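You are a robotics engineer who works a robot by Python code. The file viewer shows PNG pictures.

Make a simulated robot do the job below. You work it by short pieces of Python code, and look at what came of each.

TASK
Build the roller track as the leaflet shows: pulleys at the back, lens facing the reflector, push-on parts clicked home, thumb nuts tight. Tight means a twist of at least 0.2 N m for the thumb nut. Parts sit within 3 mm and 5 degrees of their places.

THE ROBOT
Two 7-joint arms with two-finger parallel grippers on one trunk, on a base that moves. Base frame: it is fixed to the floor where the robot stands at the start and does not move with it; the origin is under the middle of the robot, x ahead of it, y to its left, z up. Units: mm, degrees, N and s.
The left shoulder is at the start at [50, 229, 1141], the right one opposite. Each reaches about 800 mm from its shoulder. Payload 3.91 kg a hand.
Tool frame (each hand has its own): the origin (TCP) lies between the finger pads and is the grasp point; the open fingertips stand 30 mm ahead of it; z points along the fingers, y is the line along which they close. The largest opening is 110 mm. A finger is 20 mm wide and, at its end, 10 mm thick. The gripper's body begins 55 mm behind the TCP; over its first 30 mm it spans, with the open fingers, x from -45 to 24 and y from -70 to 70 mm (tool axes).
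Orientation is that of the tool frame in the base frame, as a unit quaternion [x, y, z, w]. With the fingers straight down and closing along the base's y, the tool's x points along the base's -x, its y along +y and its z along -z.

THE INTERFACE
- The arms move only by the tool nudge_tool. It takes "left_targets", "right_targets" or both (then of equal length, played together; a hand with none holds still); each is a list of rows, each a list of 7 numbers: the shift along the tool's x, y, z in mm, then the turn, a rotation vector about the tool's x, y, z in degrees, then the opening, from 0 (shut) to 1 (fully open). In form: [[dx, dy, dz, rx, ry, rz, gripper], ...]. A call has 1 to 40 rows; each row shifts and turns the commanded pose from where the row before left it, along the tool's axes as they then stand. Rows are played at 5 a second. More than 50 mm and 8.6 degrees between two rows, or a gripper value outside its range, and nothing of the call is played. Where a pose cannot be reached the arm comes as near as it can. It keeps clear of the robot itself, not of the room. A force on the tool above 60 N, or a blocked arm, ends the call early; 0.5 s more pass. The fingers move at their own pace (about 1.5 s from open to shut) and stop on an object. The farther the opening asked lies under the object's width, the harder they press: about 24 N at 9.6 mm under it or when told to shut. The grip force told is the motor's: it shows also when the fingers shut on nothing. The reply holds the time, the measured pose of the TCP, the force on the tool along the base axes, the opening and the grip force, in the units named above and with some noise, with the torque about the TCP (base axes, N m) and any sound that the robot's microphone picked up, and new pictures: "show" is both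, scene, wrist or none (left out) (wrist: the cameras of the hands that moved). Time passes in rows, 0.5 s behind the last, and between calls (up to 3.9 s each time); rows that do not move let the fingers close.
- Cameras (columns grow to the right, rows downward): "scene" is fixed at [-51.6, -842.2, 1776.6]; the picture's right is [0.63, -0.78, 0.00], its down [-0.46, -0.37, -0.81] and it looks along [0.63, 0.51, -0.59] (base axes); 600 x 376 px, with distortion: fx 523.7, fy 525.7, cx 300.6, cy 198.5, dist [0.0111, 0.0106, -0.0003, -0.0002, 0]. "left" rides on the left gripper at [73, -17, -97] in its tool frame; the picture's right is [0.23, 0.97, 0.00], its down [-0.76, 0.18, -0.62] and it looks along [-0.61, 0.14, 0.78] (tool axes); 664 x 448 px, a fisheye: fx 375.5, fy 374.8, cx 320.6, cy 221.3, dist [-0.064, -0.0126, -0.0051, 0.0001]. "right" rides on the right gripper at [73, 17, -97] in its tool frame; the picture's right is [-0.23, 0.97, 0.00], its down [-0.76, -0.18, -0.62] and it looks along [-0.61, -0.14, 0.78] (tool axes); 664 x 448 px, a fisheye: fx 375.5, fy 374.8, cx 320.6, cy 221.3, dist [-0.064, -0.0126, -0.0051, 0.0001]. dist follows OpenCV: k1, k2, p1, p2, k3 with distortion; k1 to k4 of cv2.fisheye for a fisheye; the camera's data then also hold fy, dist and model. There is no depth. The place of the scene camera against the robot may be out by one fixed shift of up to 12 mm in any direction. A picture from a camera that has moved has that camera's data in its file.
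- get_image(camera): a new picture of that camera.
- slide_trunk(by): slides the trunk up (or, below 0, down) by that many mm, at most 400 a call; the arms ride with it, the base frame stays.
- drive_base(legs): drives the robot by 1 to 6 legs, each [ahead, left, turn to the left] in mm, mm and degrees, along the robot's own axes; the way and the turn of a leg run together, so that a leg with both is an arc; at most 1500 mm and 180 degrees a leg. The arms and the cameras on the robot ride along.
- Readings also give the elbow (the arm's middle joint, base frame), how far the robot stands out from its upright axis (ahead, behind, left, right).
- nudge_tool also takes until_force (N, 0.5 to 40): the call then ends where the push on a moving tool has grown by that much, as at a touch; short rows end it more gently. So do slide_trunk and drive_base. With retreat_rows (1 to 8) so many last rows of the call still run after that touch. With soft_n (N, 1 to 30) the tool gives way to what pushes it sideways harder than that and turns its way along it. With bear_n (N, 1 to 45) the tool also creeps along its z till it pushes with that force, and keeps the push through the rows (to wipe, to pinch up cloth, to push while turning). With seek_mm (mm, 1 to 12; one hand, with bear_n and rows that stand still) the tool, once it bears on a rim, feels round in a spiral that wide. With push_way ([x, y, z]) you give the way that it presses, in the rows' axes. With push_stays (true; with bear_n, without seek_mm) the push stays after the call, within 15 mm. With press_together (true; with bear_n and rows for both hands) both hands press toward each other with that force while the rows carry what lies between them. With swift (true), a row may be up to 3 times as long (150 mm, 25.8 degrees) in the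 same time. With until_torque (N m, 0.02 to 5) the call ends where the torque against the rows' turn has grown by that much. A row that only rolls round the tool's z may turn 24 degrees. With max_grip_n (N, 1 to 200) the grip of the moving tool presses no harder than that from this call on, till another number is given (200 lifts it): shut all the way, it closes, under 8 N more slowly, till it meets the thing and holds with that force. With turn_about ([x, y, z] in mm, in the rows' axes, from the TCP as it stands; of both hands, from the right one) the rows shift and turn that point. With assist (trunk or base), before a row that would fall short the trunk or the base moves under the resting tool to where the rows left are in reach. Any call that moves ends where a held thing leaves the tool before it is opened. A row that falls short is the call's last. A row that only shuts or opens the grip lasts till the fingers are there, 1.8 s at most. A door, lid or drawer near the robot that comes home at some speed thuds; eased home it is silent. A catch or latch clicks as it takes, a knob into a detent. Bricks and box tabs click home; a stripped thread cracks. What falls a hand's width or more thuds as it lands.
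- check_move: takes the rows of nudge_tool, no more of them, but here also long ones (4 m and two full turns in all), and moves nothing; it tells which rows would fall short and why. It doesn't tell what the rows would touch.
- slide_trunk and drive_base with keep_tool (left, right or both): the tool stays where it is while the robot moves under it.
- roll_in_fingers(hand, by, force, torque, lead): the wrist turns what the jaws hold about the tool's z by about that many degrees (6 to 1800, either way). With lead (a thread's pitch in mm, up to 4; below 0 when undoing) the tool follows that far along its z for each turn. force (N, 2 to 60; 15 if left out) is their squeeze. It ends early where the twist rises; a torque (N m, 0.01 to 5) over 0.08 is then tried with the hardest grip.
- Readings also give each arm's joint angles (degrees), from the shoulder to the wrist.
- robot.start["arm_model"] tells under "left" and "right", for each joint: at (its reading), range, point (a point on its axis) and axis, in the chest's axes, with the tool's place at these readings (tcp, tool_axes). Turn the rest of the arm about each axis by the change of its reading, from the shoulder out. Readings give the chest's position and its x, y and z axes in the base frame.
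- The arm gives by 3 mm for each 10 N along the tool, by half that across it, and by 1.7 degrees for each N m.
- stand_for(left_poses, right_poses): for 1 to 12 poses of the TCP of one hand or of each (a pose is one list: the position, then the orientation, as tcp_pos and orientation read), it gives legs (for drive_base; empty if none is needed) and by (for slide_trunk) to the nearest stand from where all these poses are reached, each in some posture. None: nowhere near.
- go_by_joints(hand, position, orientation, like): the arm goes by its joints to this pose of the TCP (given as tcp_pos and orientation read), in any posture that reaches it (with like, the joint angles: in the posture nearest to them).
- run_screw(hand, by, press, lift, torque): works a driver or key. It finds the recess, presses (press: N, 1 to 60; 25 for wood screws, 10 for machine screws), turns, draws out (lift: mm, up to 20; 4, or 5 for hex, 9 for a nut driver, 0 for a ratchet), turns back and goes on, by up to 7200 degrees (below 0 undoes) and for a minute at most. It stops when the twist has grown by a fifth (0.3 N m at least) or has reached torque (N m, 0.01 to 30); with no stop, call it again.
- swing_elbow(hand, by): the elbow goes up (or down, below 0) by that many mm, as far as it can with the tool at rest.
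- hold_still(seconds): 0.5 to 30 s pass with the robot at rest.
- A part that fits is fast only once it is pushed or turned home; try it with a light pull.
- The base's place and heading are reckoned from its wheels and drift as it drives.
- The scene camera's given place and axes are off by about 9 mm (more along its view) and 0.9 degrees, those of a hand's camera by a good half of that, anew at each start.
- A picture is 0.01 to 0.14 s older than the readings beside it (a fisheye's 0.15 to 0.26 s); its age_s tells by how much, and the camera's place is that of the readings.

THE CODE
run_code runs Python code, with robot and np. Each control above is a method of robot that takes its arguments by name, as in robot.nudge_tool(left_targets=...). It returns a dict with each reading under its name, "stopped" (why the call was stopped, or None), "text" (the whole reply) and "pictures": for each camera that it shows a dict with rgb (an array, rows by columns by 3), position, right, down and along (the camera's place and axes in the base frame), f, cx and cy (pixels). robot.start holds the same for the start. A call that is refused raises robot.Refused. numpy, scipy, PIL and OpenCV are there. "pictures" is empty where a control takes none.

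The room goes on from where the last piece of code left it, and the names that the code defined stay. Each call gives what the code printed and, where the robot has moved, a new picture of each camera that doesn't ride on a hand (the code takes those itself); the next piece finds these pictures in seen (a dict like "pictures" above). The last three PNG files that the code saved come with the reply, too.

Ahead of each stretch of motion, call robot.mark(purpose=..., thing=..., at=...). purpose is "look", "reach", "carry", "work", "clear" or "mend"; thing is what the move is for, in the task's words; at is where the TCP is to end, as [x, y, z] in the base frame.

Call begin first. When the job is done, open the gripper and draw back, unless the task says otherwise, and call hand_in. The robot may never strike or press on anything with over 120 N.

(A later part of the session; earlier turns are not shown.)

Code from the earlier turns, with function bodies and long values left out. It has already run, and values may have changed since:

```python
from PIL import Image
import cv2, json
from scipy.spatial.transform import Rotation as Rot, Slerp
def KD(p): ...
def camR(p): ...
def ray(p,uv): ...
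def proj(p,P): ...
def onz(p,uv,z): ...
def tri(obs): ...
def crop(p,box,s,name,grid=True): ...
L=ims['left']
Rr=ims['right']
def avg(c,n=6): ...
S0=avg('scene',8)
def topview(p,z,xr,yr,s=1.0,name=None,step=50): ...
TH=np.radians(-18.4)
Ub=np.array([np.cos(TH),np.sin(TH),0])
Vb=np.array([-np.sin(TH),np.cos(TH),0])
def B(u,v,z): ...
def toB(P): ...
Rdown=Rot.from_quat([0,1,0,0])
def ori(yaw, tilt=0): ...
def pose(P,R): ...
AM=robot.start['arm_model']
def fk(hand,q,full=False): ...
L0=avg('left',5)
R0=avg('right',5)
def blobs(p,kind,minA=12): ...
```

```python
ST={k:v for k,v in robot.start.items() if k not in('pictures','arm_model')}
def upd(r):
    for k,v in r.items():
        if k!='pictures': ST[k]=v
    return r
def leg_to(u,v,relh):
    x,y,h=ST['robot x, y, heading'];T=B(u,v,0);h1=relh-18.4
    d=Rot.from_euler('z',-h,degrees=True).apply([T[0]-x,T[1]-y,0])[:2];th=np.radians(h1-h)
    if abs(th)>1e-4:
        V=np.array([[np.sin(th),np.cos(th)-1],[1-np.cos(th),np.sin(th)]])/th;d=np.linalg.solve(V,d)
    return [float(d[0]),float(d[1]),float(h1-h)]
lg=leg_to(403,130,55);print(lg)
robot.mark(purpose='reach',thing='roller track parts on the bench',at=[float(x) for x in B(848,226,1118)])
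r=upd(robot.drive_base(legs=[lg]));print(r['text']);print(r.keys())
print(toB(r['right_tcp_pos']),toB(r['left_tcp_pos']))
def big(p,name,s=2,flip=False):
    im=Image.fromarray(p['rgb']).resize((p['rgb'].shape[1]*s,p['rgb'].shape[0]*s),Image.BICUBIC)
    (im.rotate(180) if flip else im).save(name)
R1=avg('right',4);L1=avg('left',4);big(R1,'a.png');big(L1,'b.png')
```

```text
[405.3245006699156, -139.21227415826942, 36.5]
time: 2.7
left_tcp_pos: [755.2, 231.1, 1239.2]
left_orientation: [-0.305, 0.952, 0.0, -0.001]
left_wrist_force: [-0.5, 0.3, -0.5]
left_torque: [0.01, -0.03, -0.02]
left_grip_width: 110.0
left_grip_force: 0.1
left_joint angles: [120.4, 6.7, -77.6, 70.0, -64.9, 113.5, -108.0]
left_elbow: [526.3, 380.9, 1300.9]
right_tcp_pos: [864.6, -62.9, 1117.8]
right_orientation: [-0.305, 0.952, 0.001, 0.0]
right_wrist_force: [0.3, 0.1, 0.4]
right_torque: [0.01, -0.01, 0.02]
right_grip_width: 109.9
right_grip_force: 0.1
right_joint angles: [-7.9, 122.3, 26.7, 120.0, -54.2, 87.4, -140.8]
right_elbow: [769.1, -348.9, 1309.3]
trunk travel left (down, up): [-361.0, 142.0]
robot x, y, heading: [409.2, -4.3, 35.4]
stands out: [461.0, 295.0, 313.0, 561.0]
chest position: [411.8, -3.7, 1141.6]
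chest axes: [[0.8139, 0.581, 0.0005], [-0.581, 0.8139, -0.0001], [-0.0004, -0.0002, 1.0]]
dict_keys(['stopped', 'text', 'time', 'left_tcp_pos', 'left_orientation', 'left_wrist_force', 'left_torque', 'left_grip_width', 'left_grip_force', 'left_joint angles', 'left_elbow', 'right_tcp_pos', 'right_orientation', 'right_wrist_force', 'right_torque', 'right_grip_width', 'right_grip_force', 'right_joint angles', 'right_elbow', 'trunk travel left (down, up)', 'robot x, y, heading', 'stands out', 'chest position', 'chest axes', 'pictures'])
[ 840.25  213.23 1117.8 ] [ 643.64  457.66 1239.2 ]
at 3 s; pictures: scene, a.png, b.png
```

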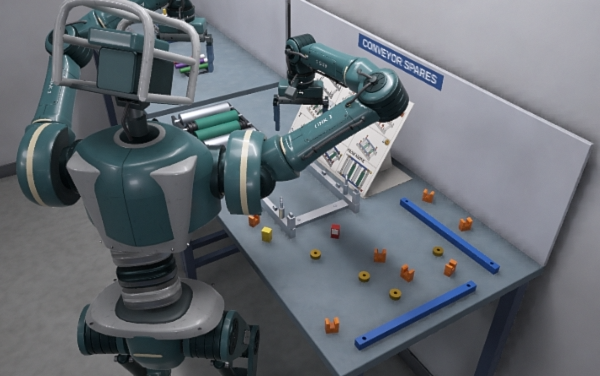

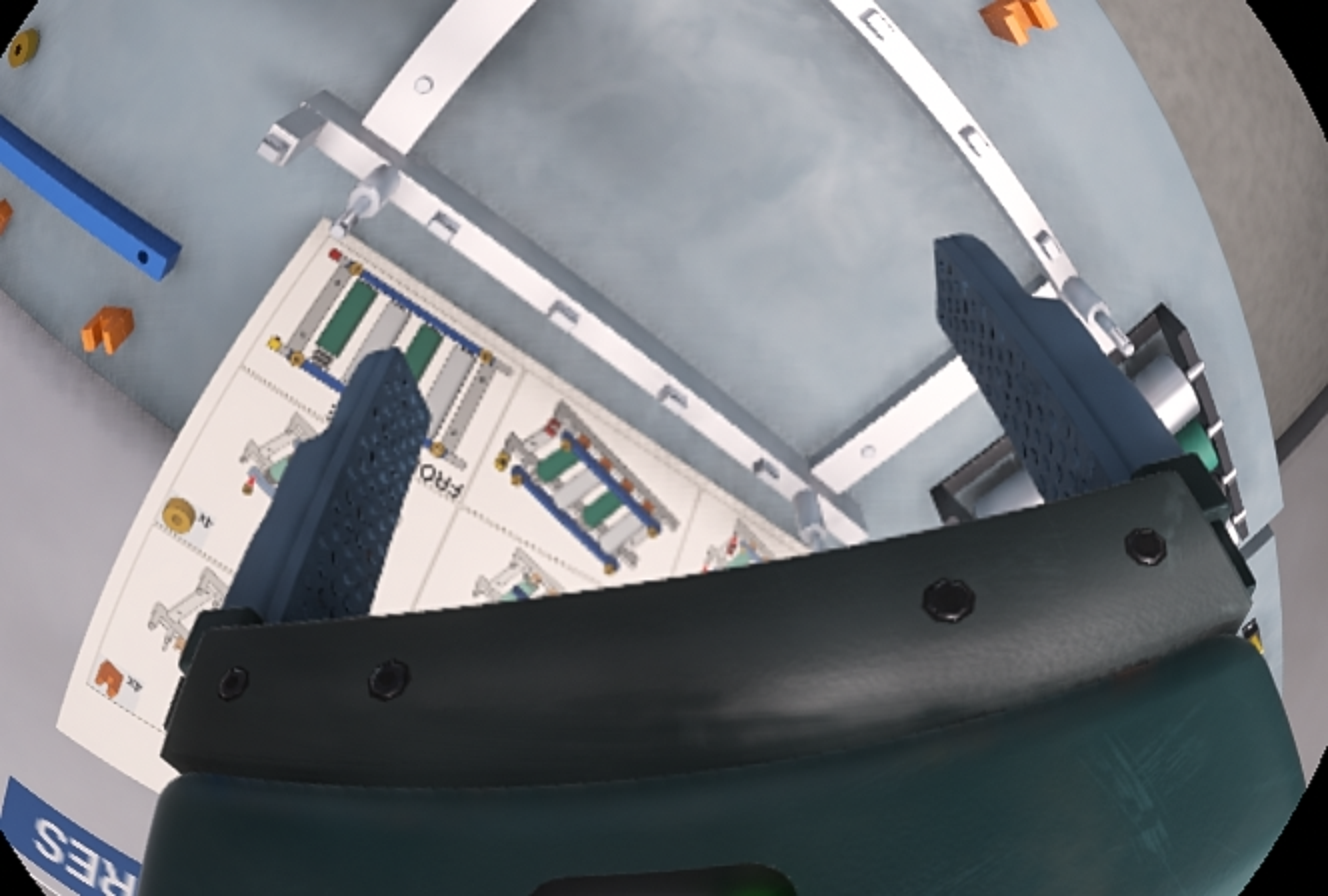

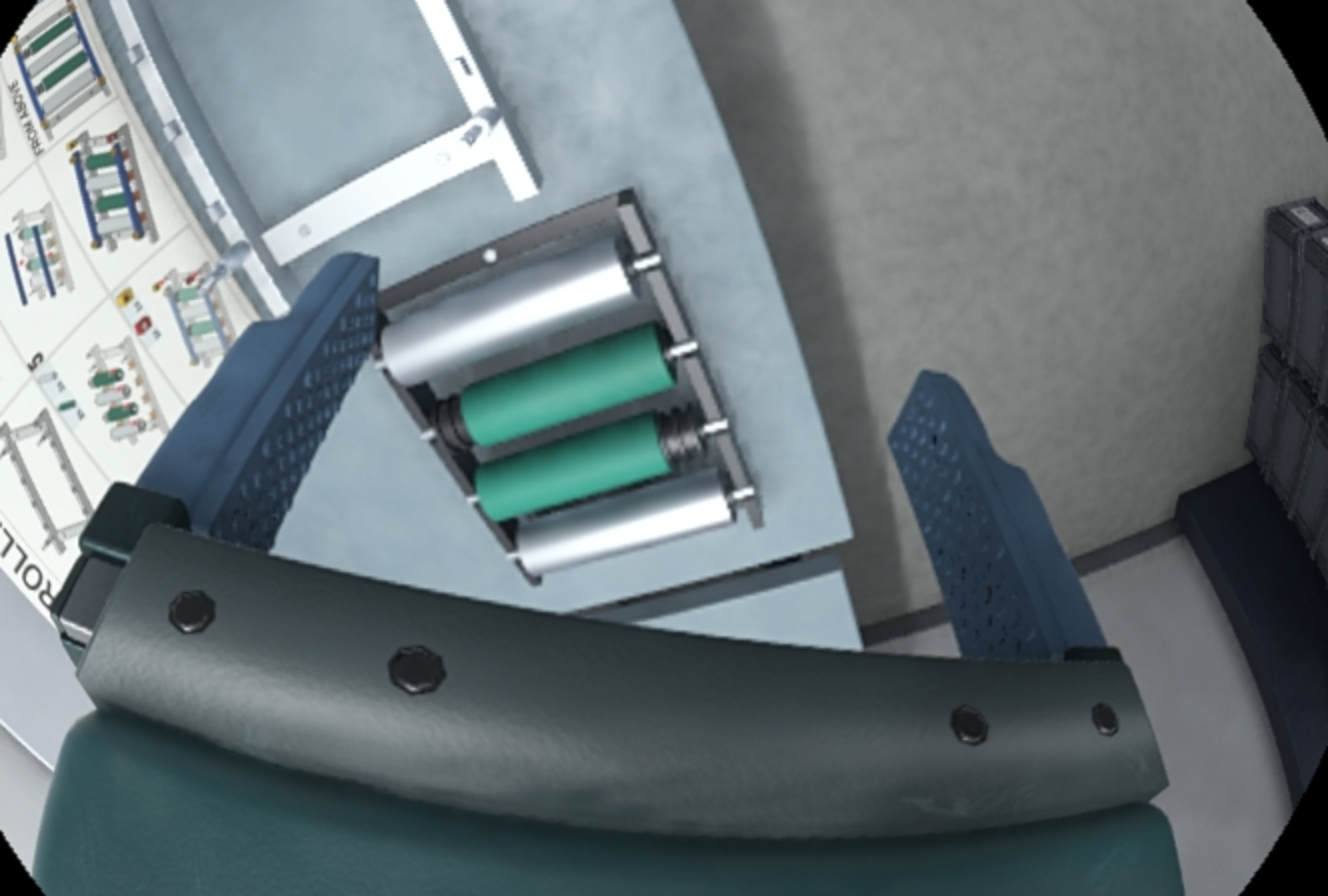

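```python
def virt(p,target,fov=30,size=(1000,750),name=None,up=(0,0,1)):
    a=np.array(target)-p['position'];a/=np.linalg.norm(a);r=np.cross(a,up);r/=np.linalg.norm(r);d=np.cross(a,r)
    f=size[0]/2/np.tan(np.radians(fov/2));X,Y=np.meshgrid(np.arange(size[0])-size[0]/2,np.arange(size[1])-size[1]/2)
    P=p['position']+a*f+X[...,None]*r+Y[...,None]*d
    uv=proj(p,P.reshape(-1,3)).astype(np.float32)
    im=cv2.remap(p['rgb'],uv[:,0].reshape(X.shape),uv[:,1].reshape(X.shape),cv2.INTER_LANCZOS4)
    if name: Image.fromarray(im).save(name)
    return im
R1=avg('right',8);L1=avg('left',8)
virt(L1,B(1060,370,940),50,(1200,800),'a.png')
virt(R1,B(1040,290,900),55,(1200,700),'b.png')
r=robot.get_image(camera='right');print(r.keys())
```

```text
dict_keys(['stopped', 'text', 'taken', 'pictures'])
at 3 s; pictures: a.png, b.png
```

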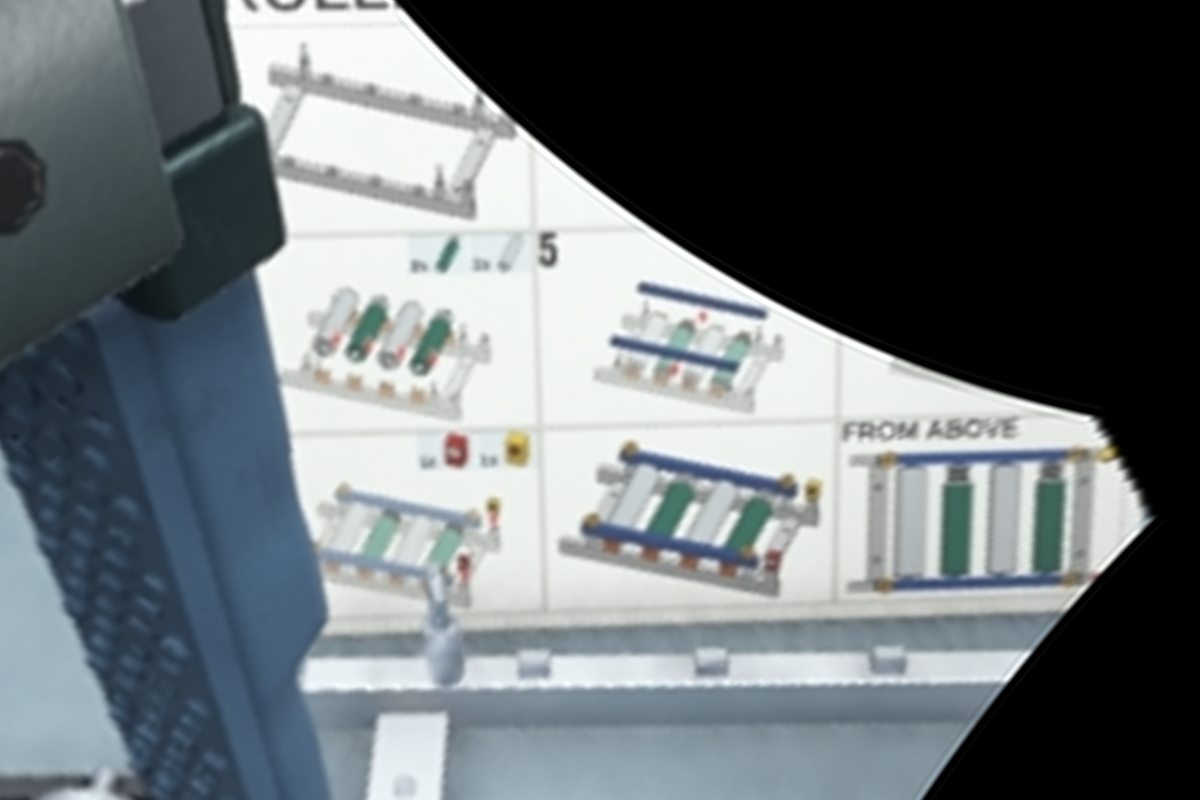

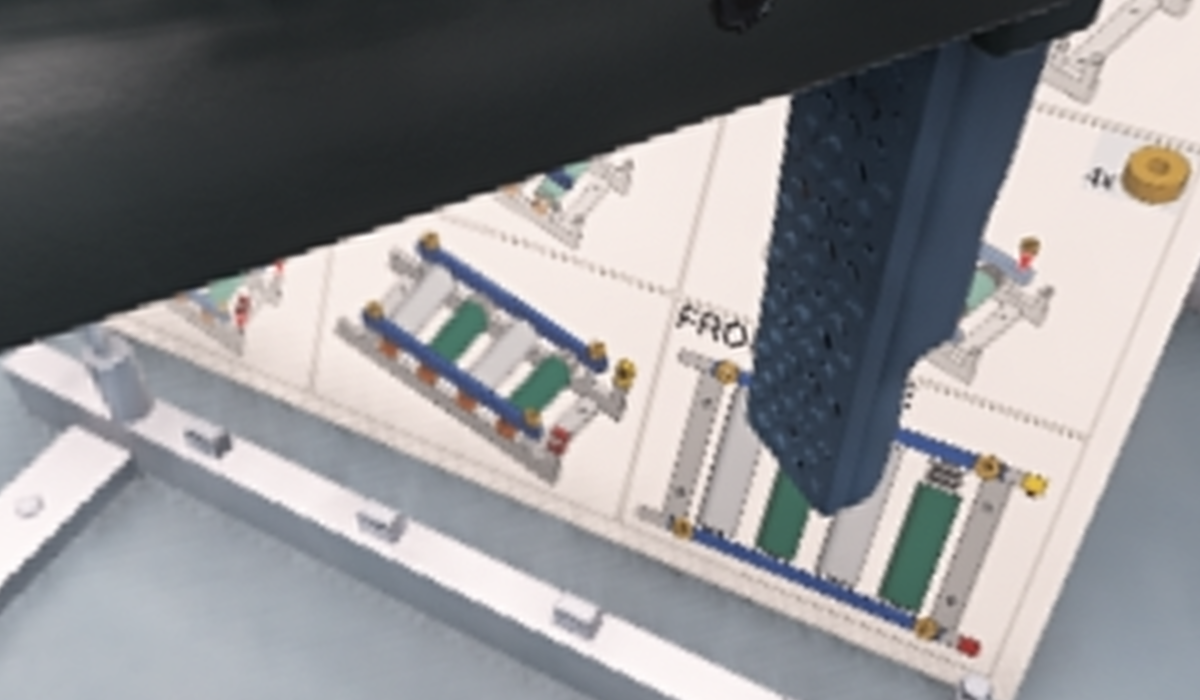

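```python
RB=Rot.from_euler('z',TH)   # bench->base
def oriB(yaw,tilt=0,roll=0): return ori(yaw-18.4,tilt)*Rot.from_euler('x',roll,degrees=True)
def cur(h='right'): return np.array(ST[h+'_tcp_pos'],float),Rot.from_quat(ST[h+'_orientation'])
YAW={'right':53.8,'left':53.8};GR={'right':1.0,'left':1.0}
def yaw_of(R,near):
    y=(RB.inv()*R).apply([0,1,0]);a=np.degrees(np.arctan2(y[1],y[0]))-90
    return a+360*round((near-a)/360)
def rows_from(P0,R0,poses,gs):
    rows=[];P,R=P0,R0
    for (P1,R1_),g in zip(poses,gs):
        rows.append([float(x) for x in list(R.inv().apply(P1-P))+list(np.degrees((R.inv()*R1_).as_rotvec()))]+[float(g)]);P,R=P1,R1_
    return rows
def plan(wps,g=None,h='right',vmax=45,wmax=8.2,blend=0.45,gfrom=0.0,start=None,minrows=2):
    """wps: list of (u,v,z,yaw) in bench frame; corners are rounded"""
    P0,R0_=start if start else cur(h);y0=yaw_of(R0_,YAW[h])
    W=np.array([list(toB(P0))+[y0]]+[list(w) for w in wps],float)
    pts=[W[0]]
    for i in range(1,len(W)-1):
        la=np.linalg.norm(W[i,:3]-W[i-1,:3]);lb=np.linalg.norm(W[i+1,:3]-W[i,:3]);d=min(blend*la,blend*lb,80)
        a=W[i]+(W[i-1]-W[i])*d/max(la,1e-6);b=W[i]+(W[i+1]-W[i])*d/max(lb,1e-6)
        for t in np.linspace(0,1,9): pts.append((1-t)**2*a+2*t*(1-t)*W[i]+t*t*b)
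    pts.append(W[-1]);pts=np.array(pts);d=np.diff(pts,axis=0)
    c=np.r_[0,np.cumsum(np.maximum(np.linalg.norm(d[:,:3],axis=1)/vmax,abs(d[:,3])/wmax)+1e-9)]
    n=minrows
    while True:
        k=np.arange(n);w=np.minimum(1,np.minimum((k+1)/2.5,(n-k)/3.0))
        if w.sum()>=c[-1]: break
        n+=1
    s=np.cumsum(w)/w.sum()
    Q=np.array([np.interp(s*c[-1],c,pts[:,j]) for j in range(4)]).T
    res=(oriB(y0).inv()*R0_).as_rotvec()
    poses=[(B(*q[:3]),oriB(q[3])*Rot.from_rotvec(res*(1-si))) for q,si in zip(Q,s)]
    g1=GR[h] if g is None else g
    gs=[g1 if si>=gfrom else GR[h] for si in s]
    return rows_from(P0,R0_,poses,gs),W[-1,3],g1,poses[-1]
def rep(r,h='right'):
    P,R=cur(h);YAW[h]=yaw_of(R,YAW[h]);zz=(RB.inv()*R).apply([0,0,1])
    print(f"t={r['time']} {h} uvz={toB(P).round(1)} yaw={YAW[h]:.1f} lean={np.degrees(zz[:2]).round(2)} w={r[h+'_grip_width']} gf={r[h+'_grip_force']} F={toB(r[h+'_wrist_force']).round(1)} T={toB(r[h+'_torque']).round(2)} q={r[h+'_joint angles']} elb={toB(r[h+'_elbow']).round(0)} chest={r['chest position']} stop={r['stopped']}")
    known=('time','left_','right_','trunk travel','robot x','stands out','chest ')
    ex=[l for l in r['text'].split('\n') if not any(l.startswith(a+':') for a in KEYS)]
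    if ex: print('   >>',' | '.join(ex))
KEYS=[k for k in robot.start if k not in('stopped','text','pictures','arm_model')]
rl,yl,_,_=plan([(410,630,1200,65)],h='left')
rr,yr,_,_=plan([(900,330,1050,-10)])
print(len(rl),len(rr))
n=max(len(rl),len(rr))
rl,yl,_,_=plan([(410,630,1200,65)],h='left',minrows=n);rr,yr,_,_=plan([(900,330,1050,-10)],minrows=n)
print(robot.check_move(left_targets=rl,right_targets=rr)['text'])
```

```text
9 10
every row is in reach
at 3 s; pictures: scene
```

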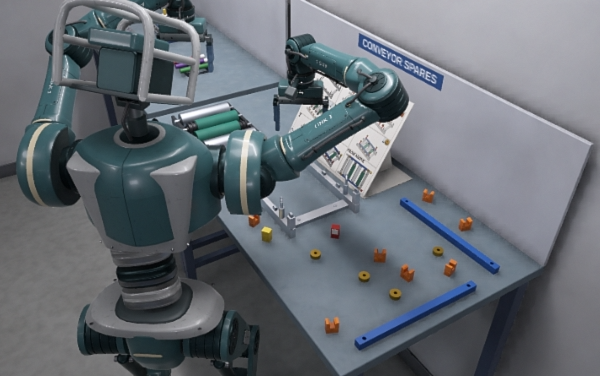

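```python
V={'R1':R1}
def fl(P): return [float(x) for x in P]
robot.mark(purpose='look',thing='studs on the frame of the roller track',at=fl(B(900,330,1050)))
r=upd(robot.nudge_tool(left_targets=rl,right_targets=rr));YAW['right']=yr;YAW['left']=yl;rep(r);rep(r,'left')
def snap(name,n=6,f='a.png'):
    ps=[robot.get_image(camera='right')['pictures']['right'] for i in range(n)]
    p=dict(ps[-1]); p['rgb']=np.mean([q['rgb'] for q in ps[1:]],0).round().astype(np.uint8)
    for k in ['position','right','down','along']: p[k]=np.mean([q[k] for q in ps[1:]],0)
    p['sd']=np.std([q['position'] for q in ps],0);p['w']=ST['right_grip_width'];p['q']=ST['right_joint angles'];p['tcp']=cur()
    p['raw0']=ps[0]['rgb'];p['raw1']=ps[-1]['rgb']
    V[name]=p
    if f: big(p,f)
    return p
p=snap('R2');print(p['sd'],np.abs(p['raw0'].astype(int)-p['raw1']).mean())
```

```text
t=5.3 right uvz=[ 900.6  330.8 1048.7] yaw=-10.0 lean=[0. 0.] w=109.9 gf=0.0 F=[-0.4  0.2  0.9] T=[ 0.01 -0.05  0.02] q=[-39.3, 136.5, 36.3, 98.1, -56.7, 74.1, -83.1] elb=[ 867.   41. 1312.] chest=[412.1, -4.8, 1141.7] stop=None
   >> left joints allow a turn about the tool's z of: [50.0, -310.0] | right joints allow a turn about the tool's z of: [260.0, -90.0]
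t=5.3 left uvz=[ 409.2  629.8 1200.2] yaw=65.2 lean=[ 0.4 -0.1] w=110.0 gf=0.2 F=[ 0.1  0.7 -0.2] T=[-0.   -0.03 -0.04] q=[136.0, 52.0, -106.4, 93.7, -60.6, 108.2, -126.3] elb=[ 136.  560. 1284.] chest=[412.1, -4.8, 1141.7] stop=None
   >> left joints allow a turn about the tool's z of: [50.0, -310.0] | right joints allow a turn about the tool's z of: [260.0, -90.0]
[0. 0. 0.] 7.527762837062536
at 5 s; pictures: scene, a.png
```

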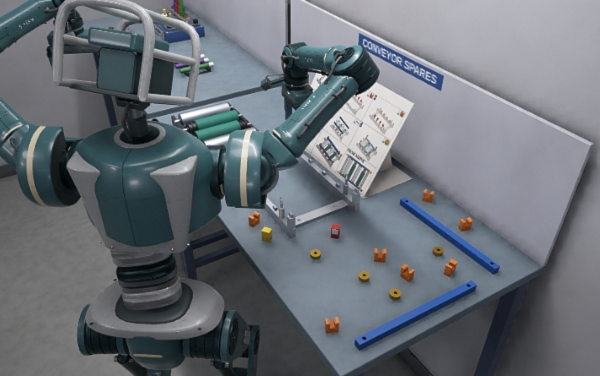

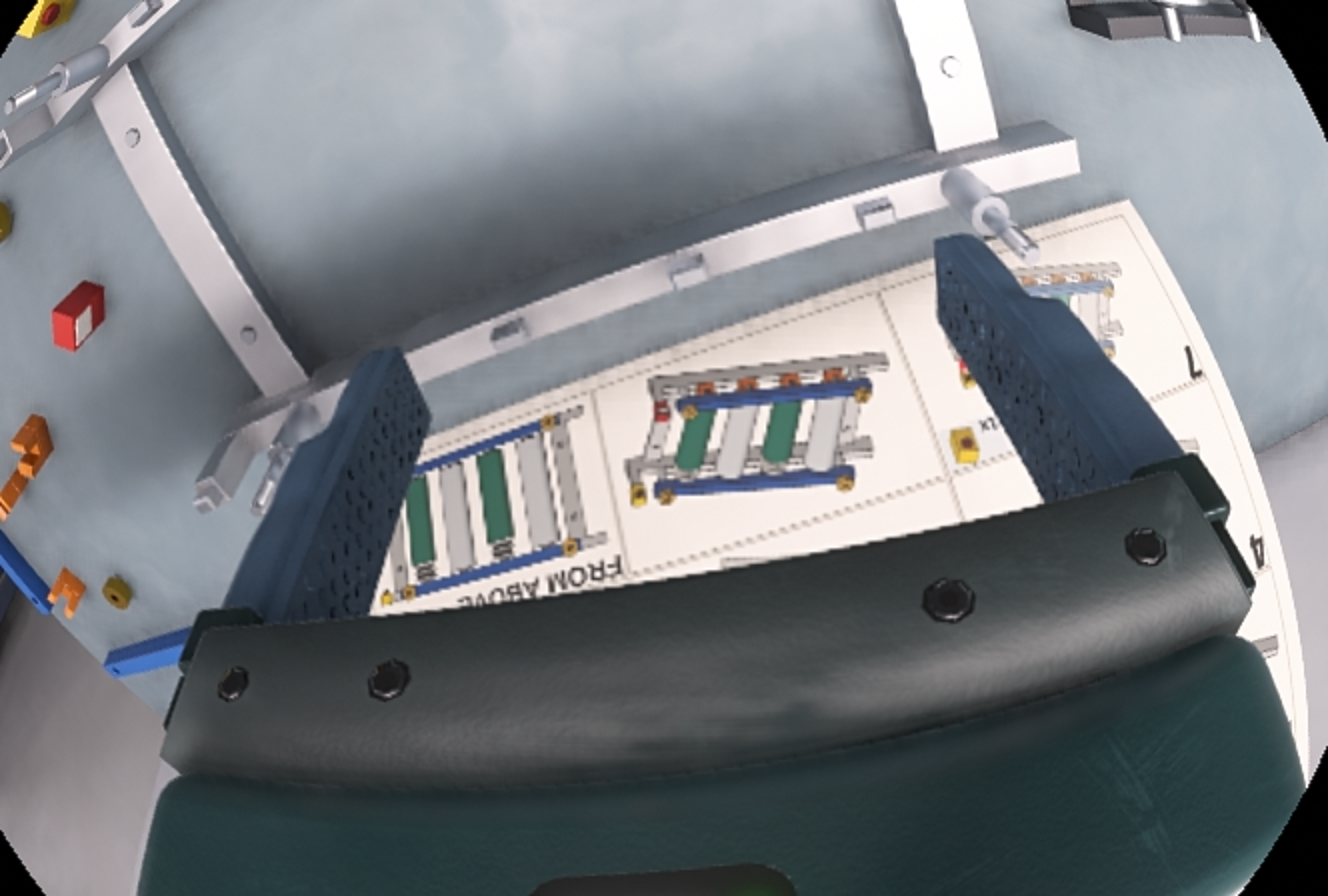

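```python
KEYS+=["left joints allow a turn about the tool's z of","right joints allow a turn about the tool's z of"]
def go(wps,g=None,check=True,extra=None,**kw):
    nk={k:kw.pop(k) for k in list(kw) if k in('until_force','max_grip_n','assist','soft_n')}
    rows,y,g1,end=plan(wps,g,**kw)
    if extra: rows=rows+extra
    if check:
        t=robot.check_move(right_targets=rows)['text']
        if not t.startswith('every row'): print('CHECK:',t); raise RuntimeError('not in reach')
    r=upd(robot.nudge_tool(right_targets=rows,**nk));YAW['right']=y;GR['right']=rows[-1][6];rep(r)
    return r
def mark(pu,th,uvz): robot.mark(purpose=pu,thing=th,at=fl(B(*uvz[:3])))
mark('look','studs on the frame of the roller track',(875,330,1030))
go([(875,330,1030,-95)]);p=snap('R3')
Image.fromarray(np.vstack([p['raw0'],p['raw1']])).save('b.png')
```

```text
t=8.3 right uvz=[ 873.5  330.5 1030.8] yaw=-95.1 lean=[ 0.18 -0.14] w=109.9 gf=0.0 F=[ 0.9  1.1 -0.3] T=[ 0.02 -0.03  0.03] q=[-40.2, 136.6, 36.9, 103.8, -58.8, 71.1, 7.5] elb=[ 868.   40. 1310.] chest=[412.2, -4.8, 1142.1] stop=None
at 8 s; pictures: scene, a.png, b.png
```

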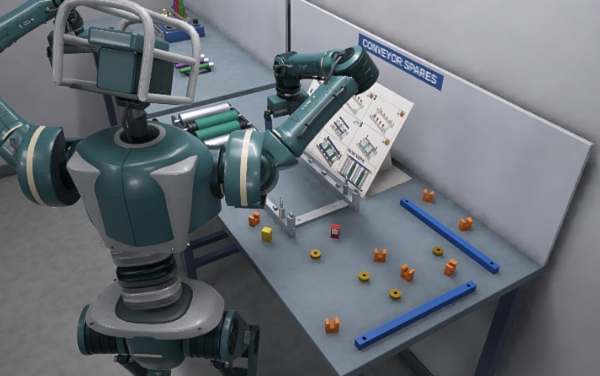

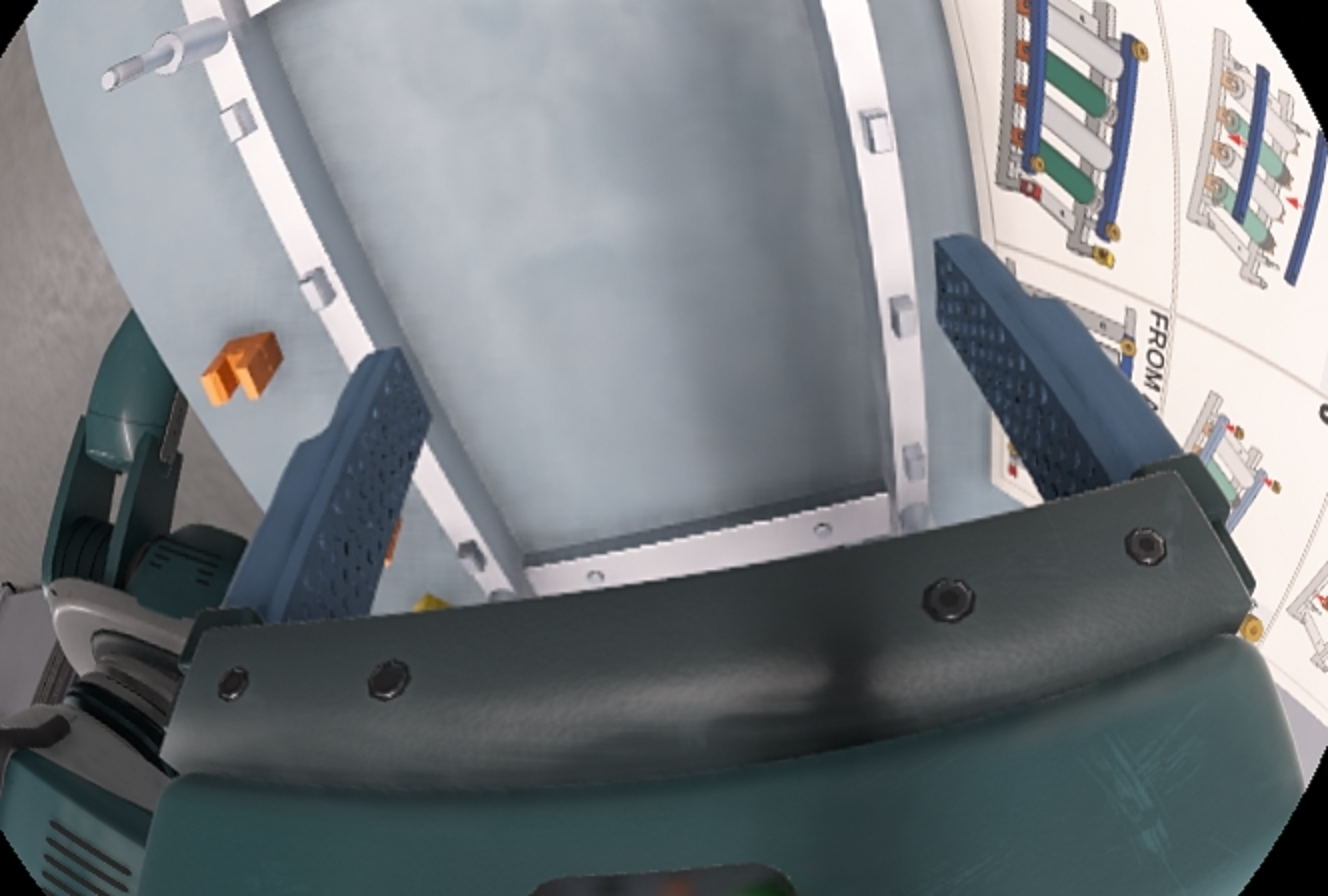

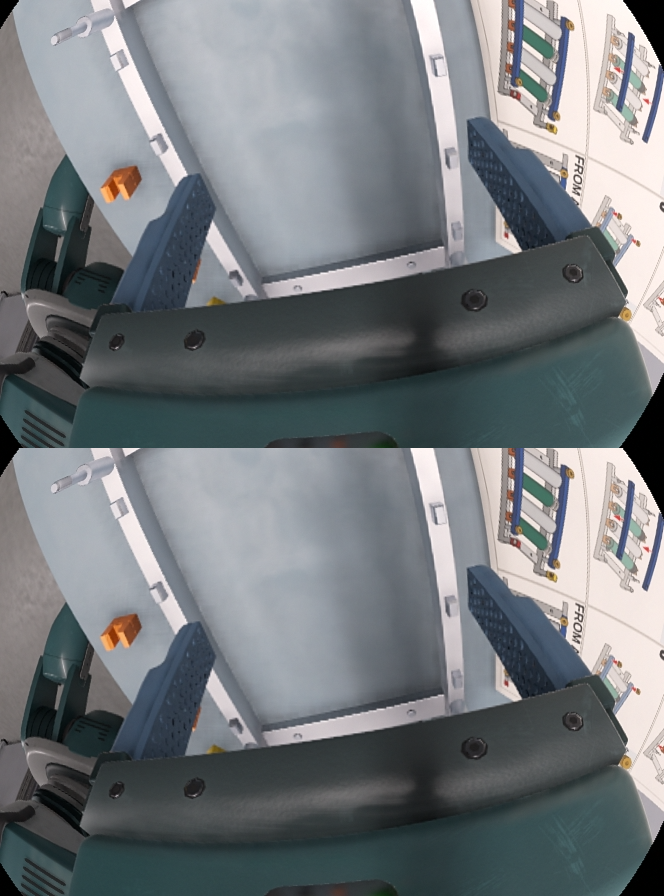

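```python
old=V['R3']
q=robot.get_image(camera='right')['pictures']['right']
print(old['position'],q['position'],old['along'].round(4).tolist(),q['along'].tolist())
def shift(a,b,box):
    x0,y0,x1,y1=box;A=cv2.cvtColor(a,cv2.COLOR_RGB2GRAY)[y0:y1,x0:x1].astype(np.float32);Bq=cv2.cvtColor(b,cv2.COLOR_RGB2GRAY)[y0:y1,x0:x1].astype(np.float32)
    return cv2.findTransformECC(A,Bq,np.eye(2,3,dtype=np.float32),cv2.MOTION_TRANSLATION)[1][:,2]
print(shift(old['rgb'],q['rgb'],(490,10,640,140)))
for i in range(4):
    r=upd(robot.hold_still(seconds=0.5));q2=robot.get_image(camera='right')['pictures']['right']
    P,R=cur()
    print(r['time'],P,r['right_orientation'],q2['position'],q2['along'].tolist(),q2['right'].tolist(),R.inv().apply(q2['position']-P),shift(q['rgb'],q2['rgb'],(490,10,640,140)),r['robot x, y, heading'])
```

```text
[ 978.6   97.9 1127.3] [ 978.6   97.9 1127.3] [-0.372, -0.5012, -0.7813] [-0.372, -0.5012, -0.7813]
[ 0.01 -0.  ]
8.8 [ 933.    37.9 1030.9] [0.836, 0.549, 0.0, 0.002] [ 978.3   97.9 1127.4] [-0.3715, -0.5016, -0.7812] [0.8021, -0.5973, 0.0019] [ 72.85  18.05 -96.6 ] [-0.17 -1.39] [409.7, -4.1, 35.4]
9.3 [ 933.    37.9 1030.9] [0.836, 0.549, 0.0, 0.002] [ 978.3   97.9 1127.5] [-0.3712, -0.5016, -0.7813] [0.8023, -0.597, 0.0019] [ 72.85  18.05 -96.7 ] [-0.27 -1.18] [409.7, -4.1, 35.4]
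9.8 [ 933.    37.9 1030.9] [0.836, 0.549, 0.0, 0.002] [ 978.4   97.9 1127.4] [-0.3713, -0.5016, -0.7813] [0.8023, -0.597, 0.0018] [ 72.89  18.14 -96.6 ] [-0.25 -1.16] [409.7, -4.1, 35.4]
10.3 [ 933.    37.9 1030.9] [0.836, 0.549, 0.0, 0.002] [ 978.4   97.9 1127.4] [-0.3714, -0.5016, -0.7813] [0.8023, -0.597, 0.0018] [ 72.89  18.14 -96.6 ] [-0.24 -1.15] [409.7, -4.1, 35.4]
at 10 s; pictures: scene
```

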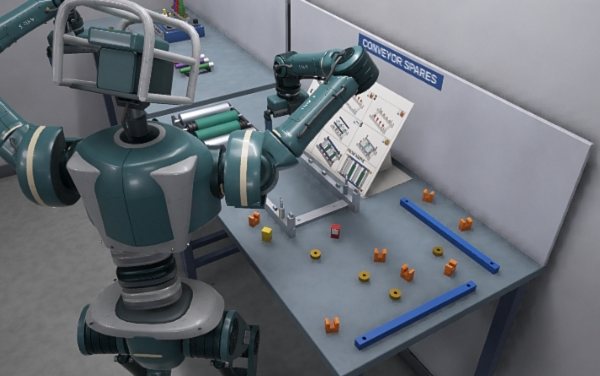

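```python
p=snap('R3',f=None)
def look(name,t=0.6,f='a.png',n=5):
    upd(robot.hold_still(seconds=t));p=snap(name,n,f);p['odo']=ST['robot x, y, heading'];return p
mark('reach','first orange saddle',(903,-86,890))
go([(885,115,1020,-100)]);p=look('R4')
MT=np.array([73,17.05,-97.2]);a_=np.array([-0.6074,-0.1418,0.7817]);a_/=np.linalg.norm(a_);r_=np.array([-0.2274,0.9738,0]);r_-=a_*(r_@a_);r_/=np.linalg.norm(r_)
MR=np.array([r_,np.cross(a_,r_),a_]).T
def tool_from_cam(p):
    Rt=camR(p)@MR.T;return p['position']-Rt@MT,Rot.from_matrix(Rt)
for k,p in V.items():
    P,R=tool_from_cam(p);print(k,toB(P),round(yaw_of(R,0),2),np.degrees((RB.inv()*R).apply([0,0,1])[:2]))
```

```text
t=13.0 right uvz=[ 884.7  113.7 1020.2] yaw=-100.0 lean=[-0.09  0.07] w=109.9 gf=0.1 F=[ 0.6 -0.6  0.9] T=[ 0.   -0.01  0.04] q=[-22.0, 76.1, 45.0, 129.4, -85.8, 115.2, 6.5] elb=[ 849. -156. 1082.] chest=[413.3, -4.0, 1140.8] stop=None
R1 [ 839.76  212.31 1117.33] 53.88 [-0.01  0.05]
R2 [ 901.02  329.48 1049.36] -10.04 [0.01 0.12]
R3 [ 874.14  330.43 1030.24] -95.11 [ 0.09 -0.06]
R4 [ 884.26  113.73 1020.38] -100.0 [-0.17  0.26]
at 14 s; pictures: scene, a.png
```

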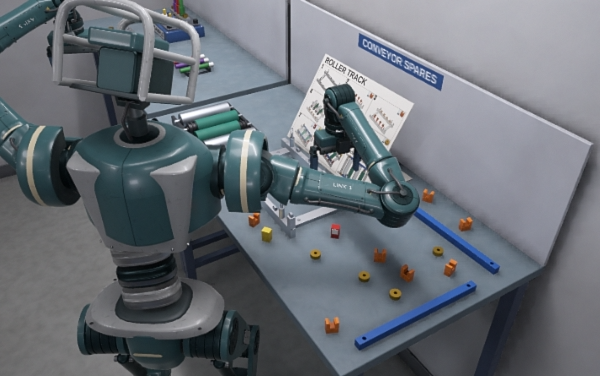

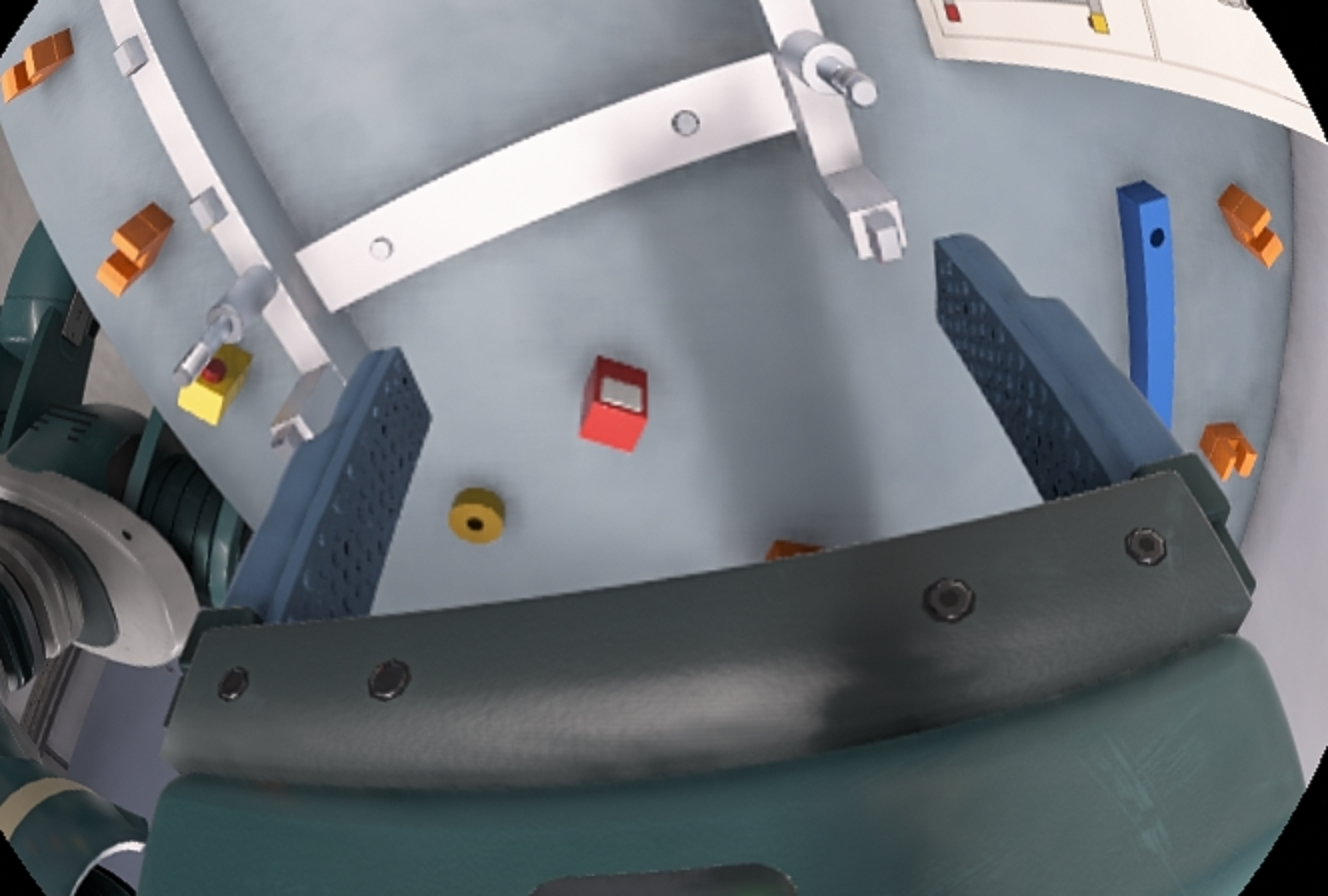

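```python
rows,_,_,_=plan([(903,-60,960,-140)])
r=robot.check_move(right_targets=rows);print({k:v for k,v in r.items()})
CAL=np.zeros(6)
def cp(p,cal=None,dv=None):
    """camera with calibration applied, in bench coordinates. cal: shift (tool axes), rotvec deg (camera axes)"""
    if isinstance(p,str): p=V[p]
    cal=CAL if cal is None else cal
    Rc=camR(p);Rt=Rc@MR.T;pos=p['position']+Rt@cal[:3];Rc=Rc@Rot.from_rotvec(np.radians(cal[3:6])).as_matrix()
    Rb=RB.as_matrix().T;pos=Rb@pos;Rc=Rb@Rc
    if dv is not None:
        pos=pos+dv[:3];Rc=Rot.from_rotvec(np.radians(dv[3:])).as_matrix()@Rc
    q=dict(p);q.update(position=pos,right=Rc[:,0],down=Rc[:,1],along=Rc[:,2]);return q
def sheet(items,name,half=22,s=7,cols=4):
    tiles=[]
    for lab,p,uv in items:
        x,y=int(round(uv[0])),int(round(uv[1]));t=crop(p,(x-half,y-half,x+half,y+half),s,None);cv2.putText(t,lab,(5,t.shape[0]-6),0,.5,(255,0,0),1);tiles.append(t)
    while len(tiles)%cols: tiles.append(np.zeros_like(tiles[0]))
    Image.fromarray(np.vstack([np.hstack(tiles[i:i+cols]) for i in range(0,len(tiles),cols)])).save(name)
h=lambda x,y:np.array([x,y])/2-.25
OBS={'scrRB':{'R1':h(423,85),'R2':h(247,335),'R3':h(822,529),'R4':h(685,123)},
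'scrRF':{'R2':h(132,138),'R3':h(595,576),'R4':h(380,249)},
'scrLB':{'R1':h(868,451),'R2':h(951,67)},
'barhole':{'R1':h(142,257),'R4':h(1157,237)},
'sb1':{'R1':h(442,228),'R3':h(917,464)},'sb2':{'R1':h(563,318),'R2':h(509,335),'R3':h(907,320)},'sb3':{'R1':h(673,401),'R2':h(689,277),'R3':h(880,132)},'sb4':{'R1':h(765,470),'R2':h(877,218)},
'postRB':{'R1':h(339,230),'R2':h(258,508),'R4':h(864,94)},'senB':{'R1':h(273,149),'R2':h(205,505),'R4':h(889,246)},
'postRF':{'R2':h(12,104),'R4':h(183,379)},'sf1':{'R2':h(144,13),'R3':h(469,558),'R4':h(203,213)}}
for k,o in OBS.items(): print(k,tri([(cp(n),uv) for n,uv in o.items()]))
sheet([(k+' '+n,V[n],uv) for k in ['scrRB','scrRF','scrLB','barhole'] for n,uv in OBS[k].items()],'a.png',half=15,s=10)
sheet([(k+' '+n,V[n],uv) for k in ['sb1','sb2','sb3','sb4','sf1','senB'] for n,uv in OBS[k].items()],'b.png',half=15,s=10)
crop(V['R4'],(370,0,480,140),8,'c.png')
```

```text
{'stopped': None, 'text': 'every row is in reach', 'every row is in reach': '', 'pictures': {}}
scrRB (array([900.79, 121.68, 864.34]), [4.4, 1.0, 1.64, 2.06])
scrRF (array([780.11, 124.69, 864.54]), [1.08, 0.54, 0.91])
scrLB (array([910.14, 458.25, 863.53]), [2.52, 2.52])
barhole (array([1085.24,   18.52,  865.11]), [2.27, 2.27])
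sb1 (array([945.85, 174.81, 890.1 ]), [3.74, 3.74])
sb2 (array([948.24, 250.8 , 891.14]), [3.99, 1.43, 4.62])
sb3 (array([951.08, 325.8 , 891.97]), [4.91, 1.85, 4.21])
sb4 (array([953.8 , 403.44, 885.81]), [3.37, 3.37])
postRB (array([947.32, 134.94, 943.64]), [4.61, 1.76, 3.03])
senB (array([944.7 ,  84.16, 924.42]), [5.94, 2.31, 3.92])
postRF (array([733.71, 139.92, 944.46]), [1.41, 1.41])
sf1 (array([737.45, 179.96, 888.83]), [2.31, 0.32, 2.13])
at 14 s; pictures: scene, a.png, b.png, c.png
```

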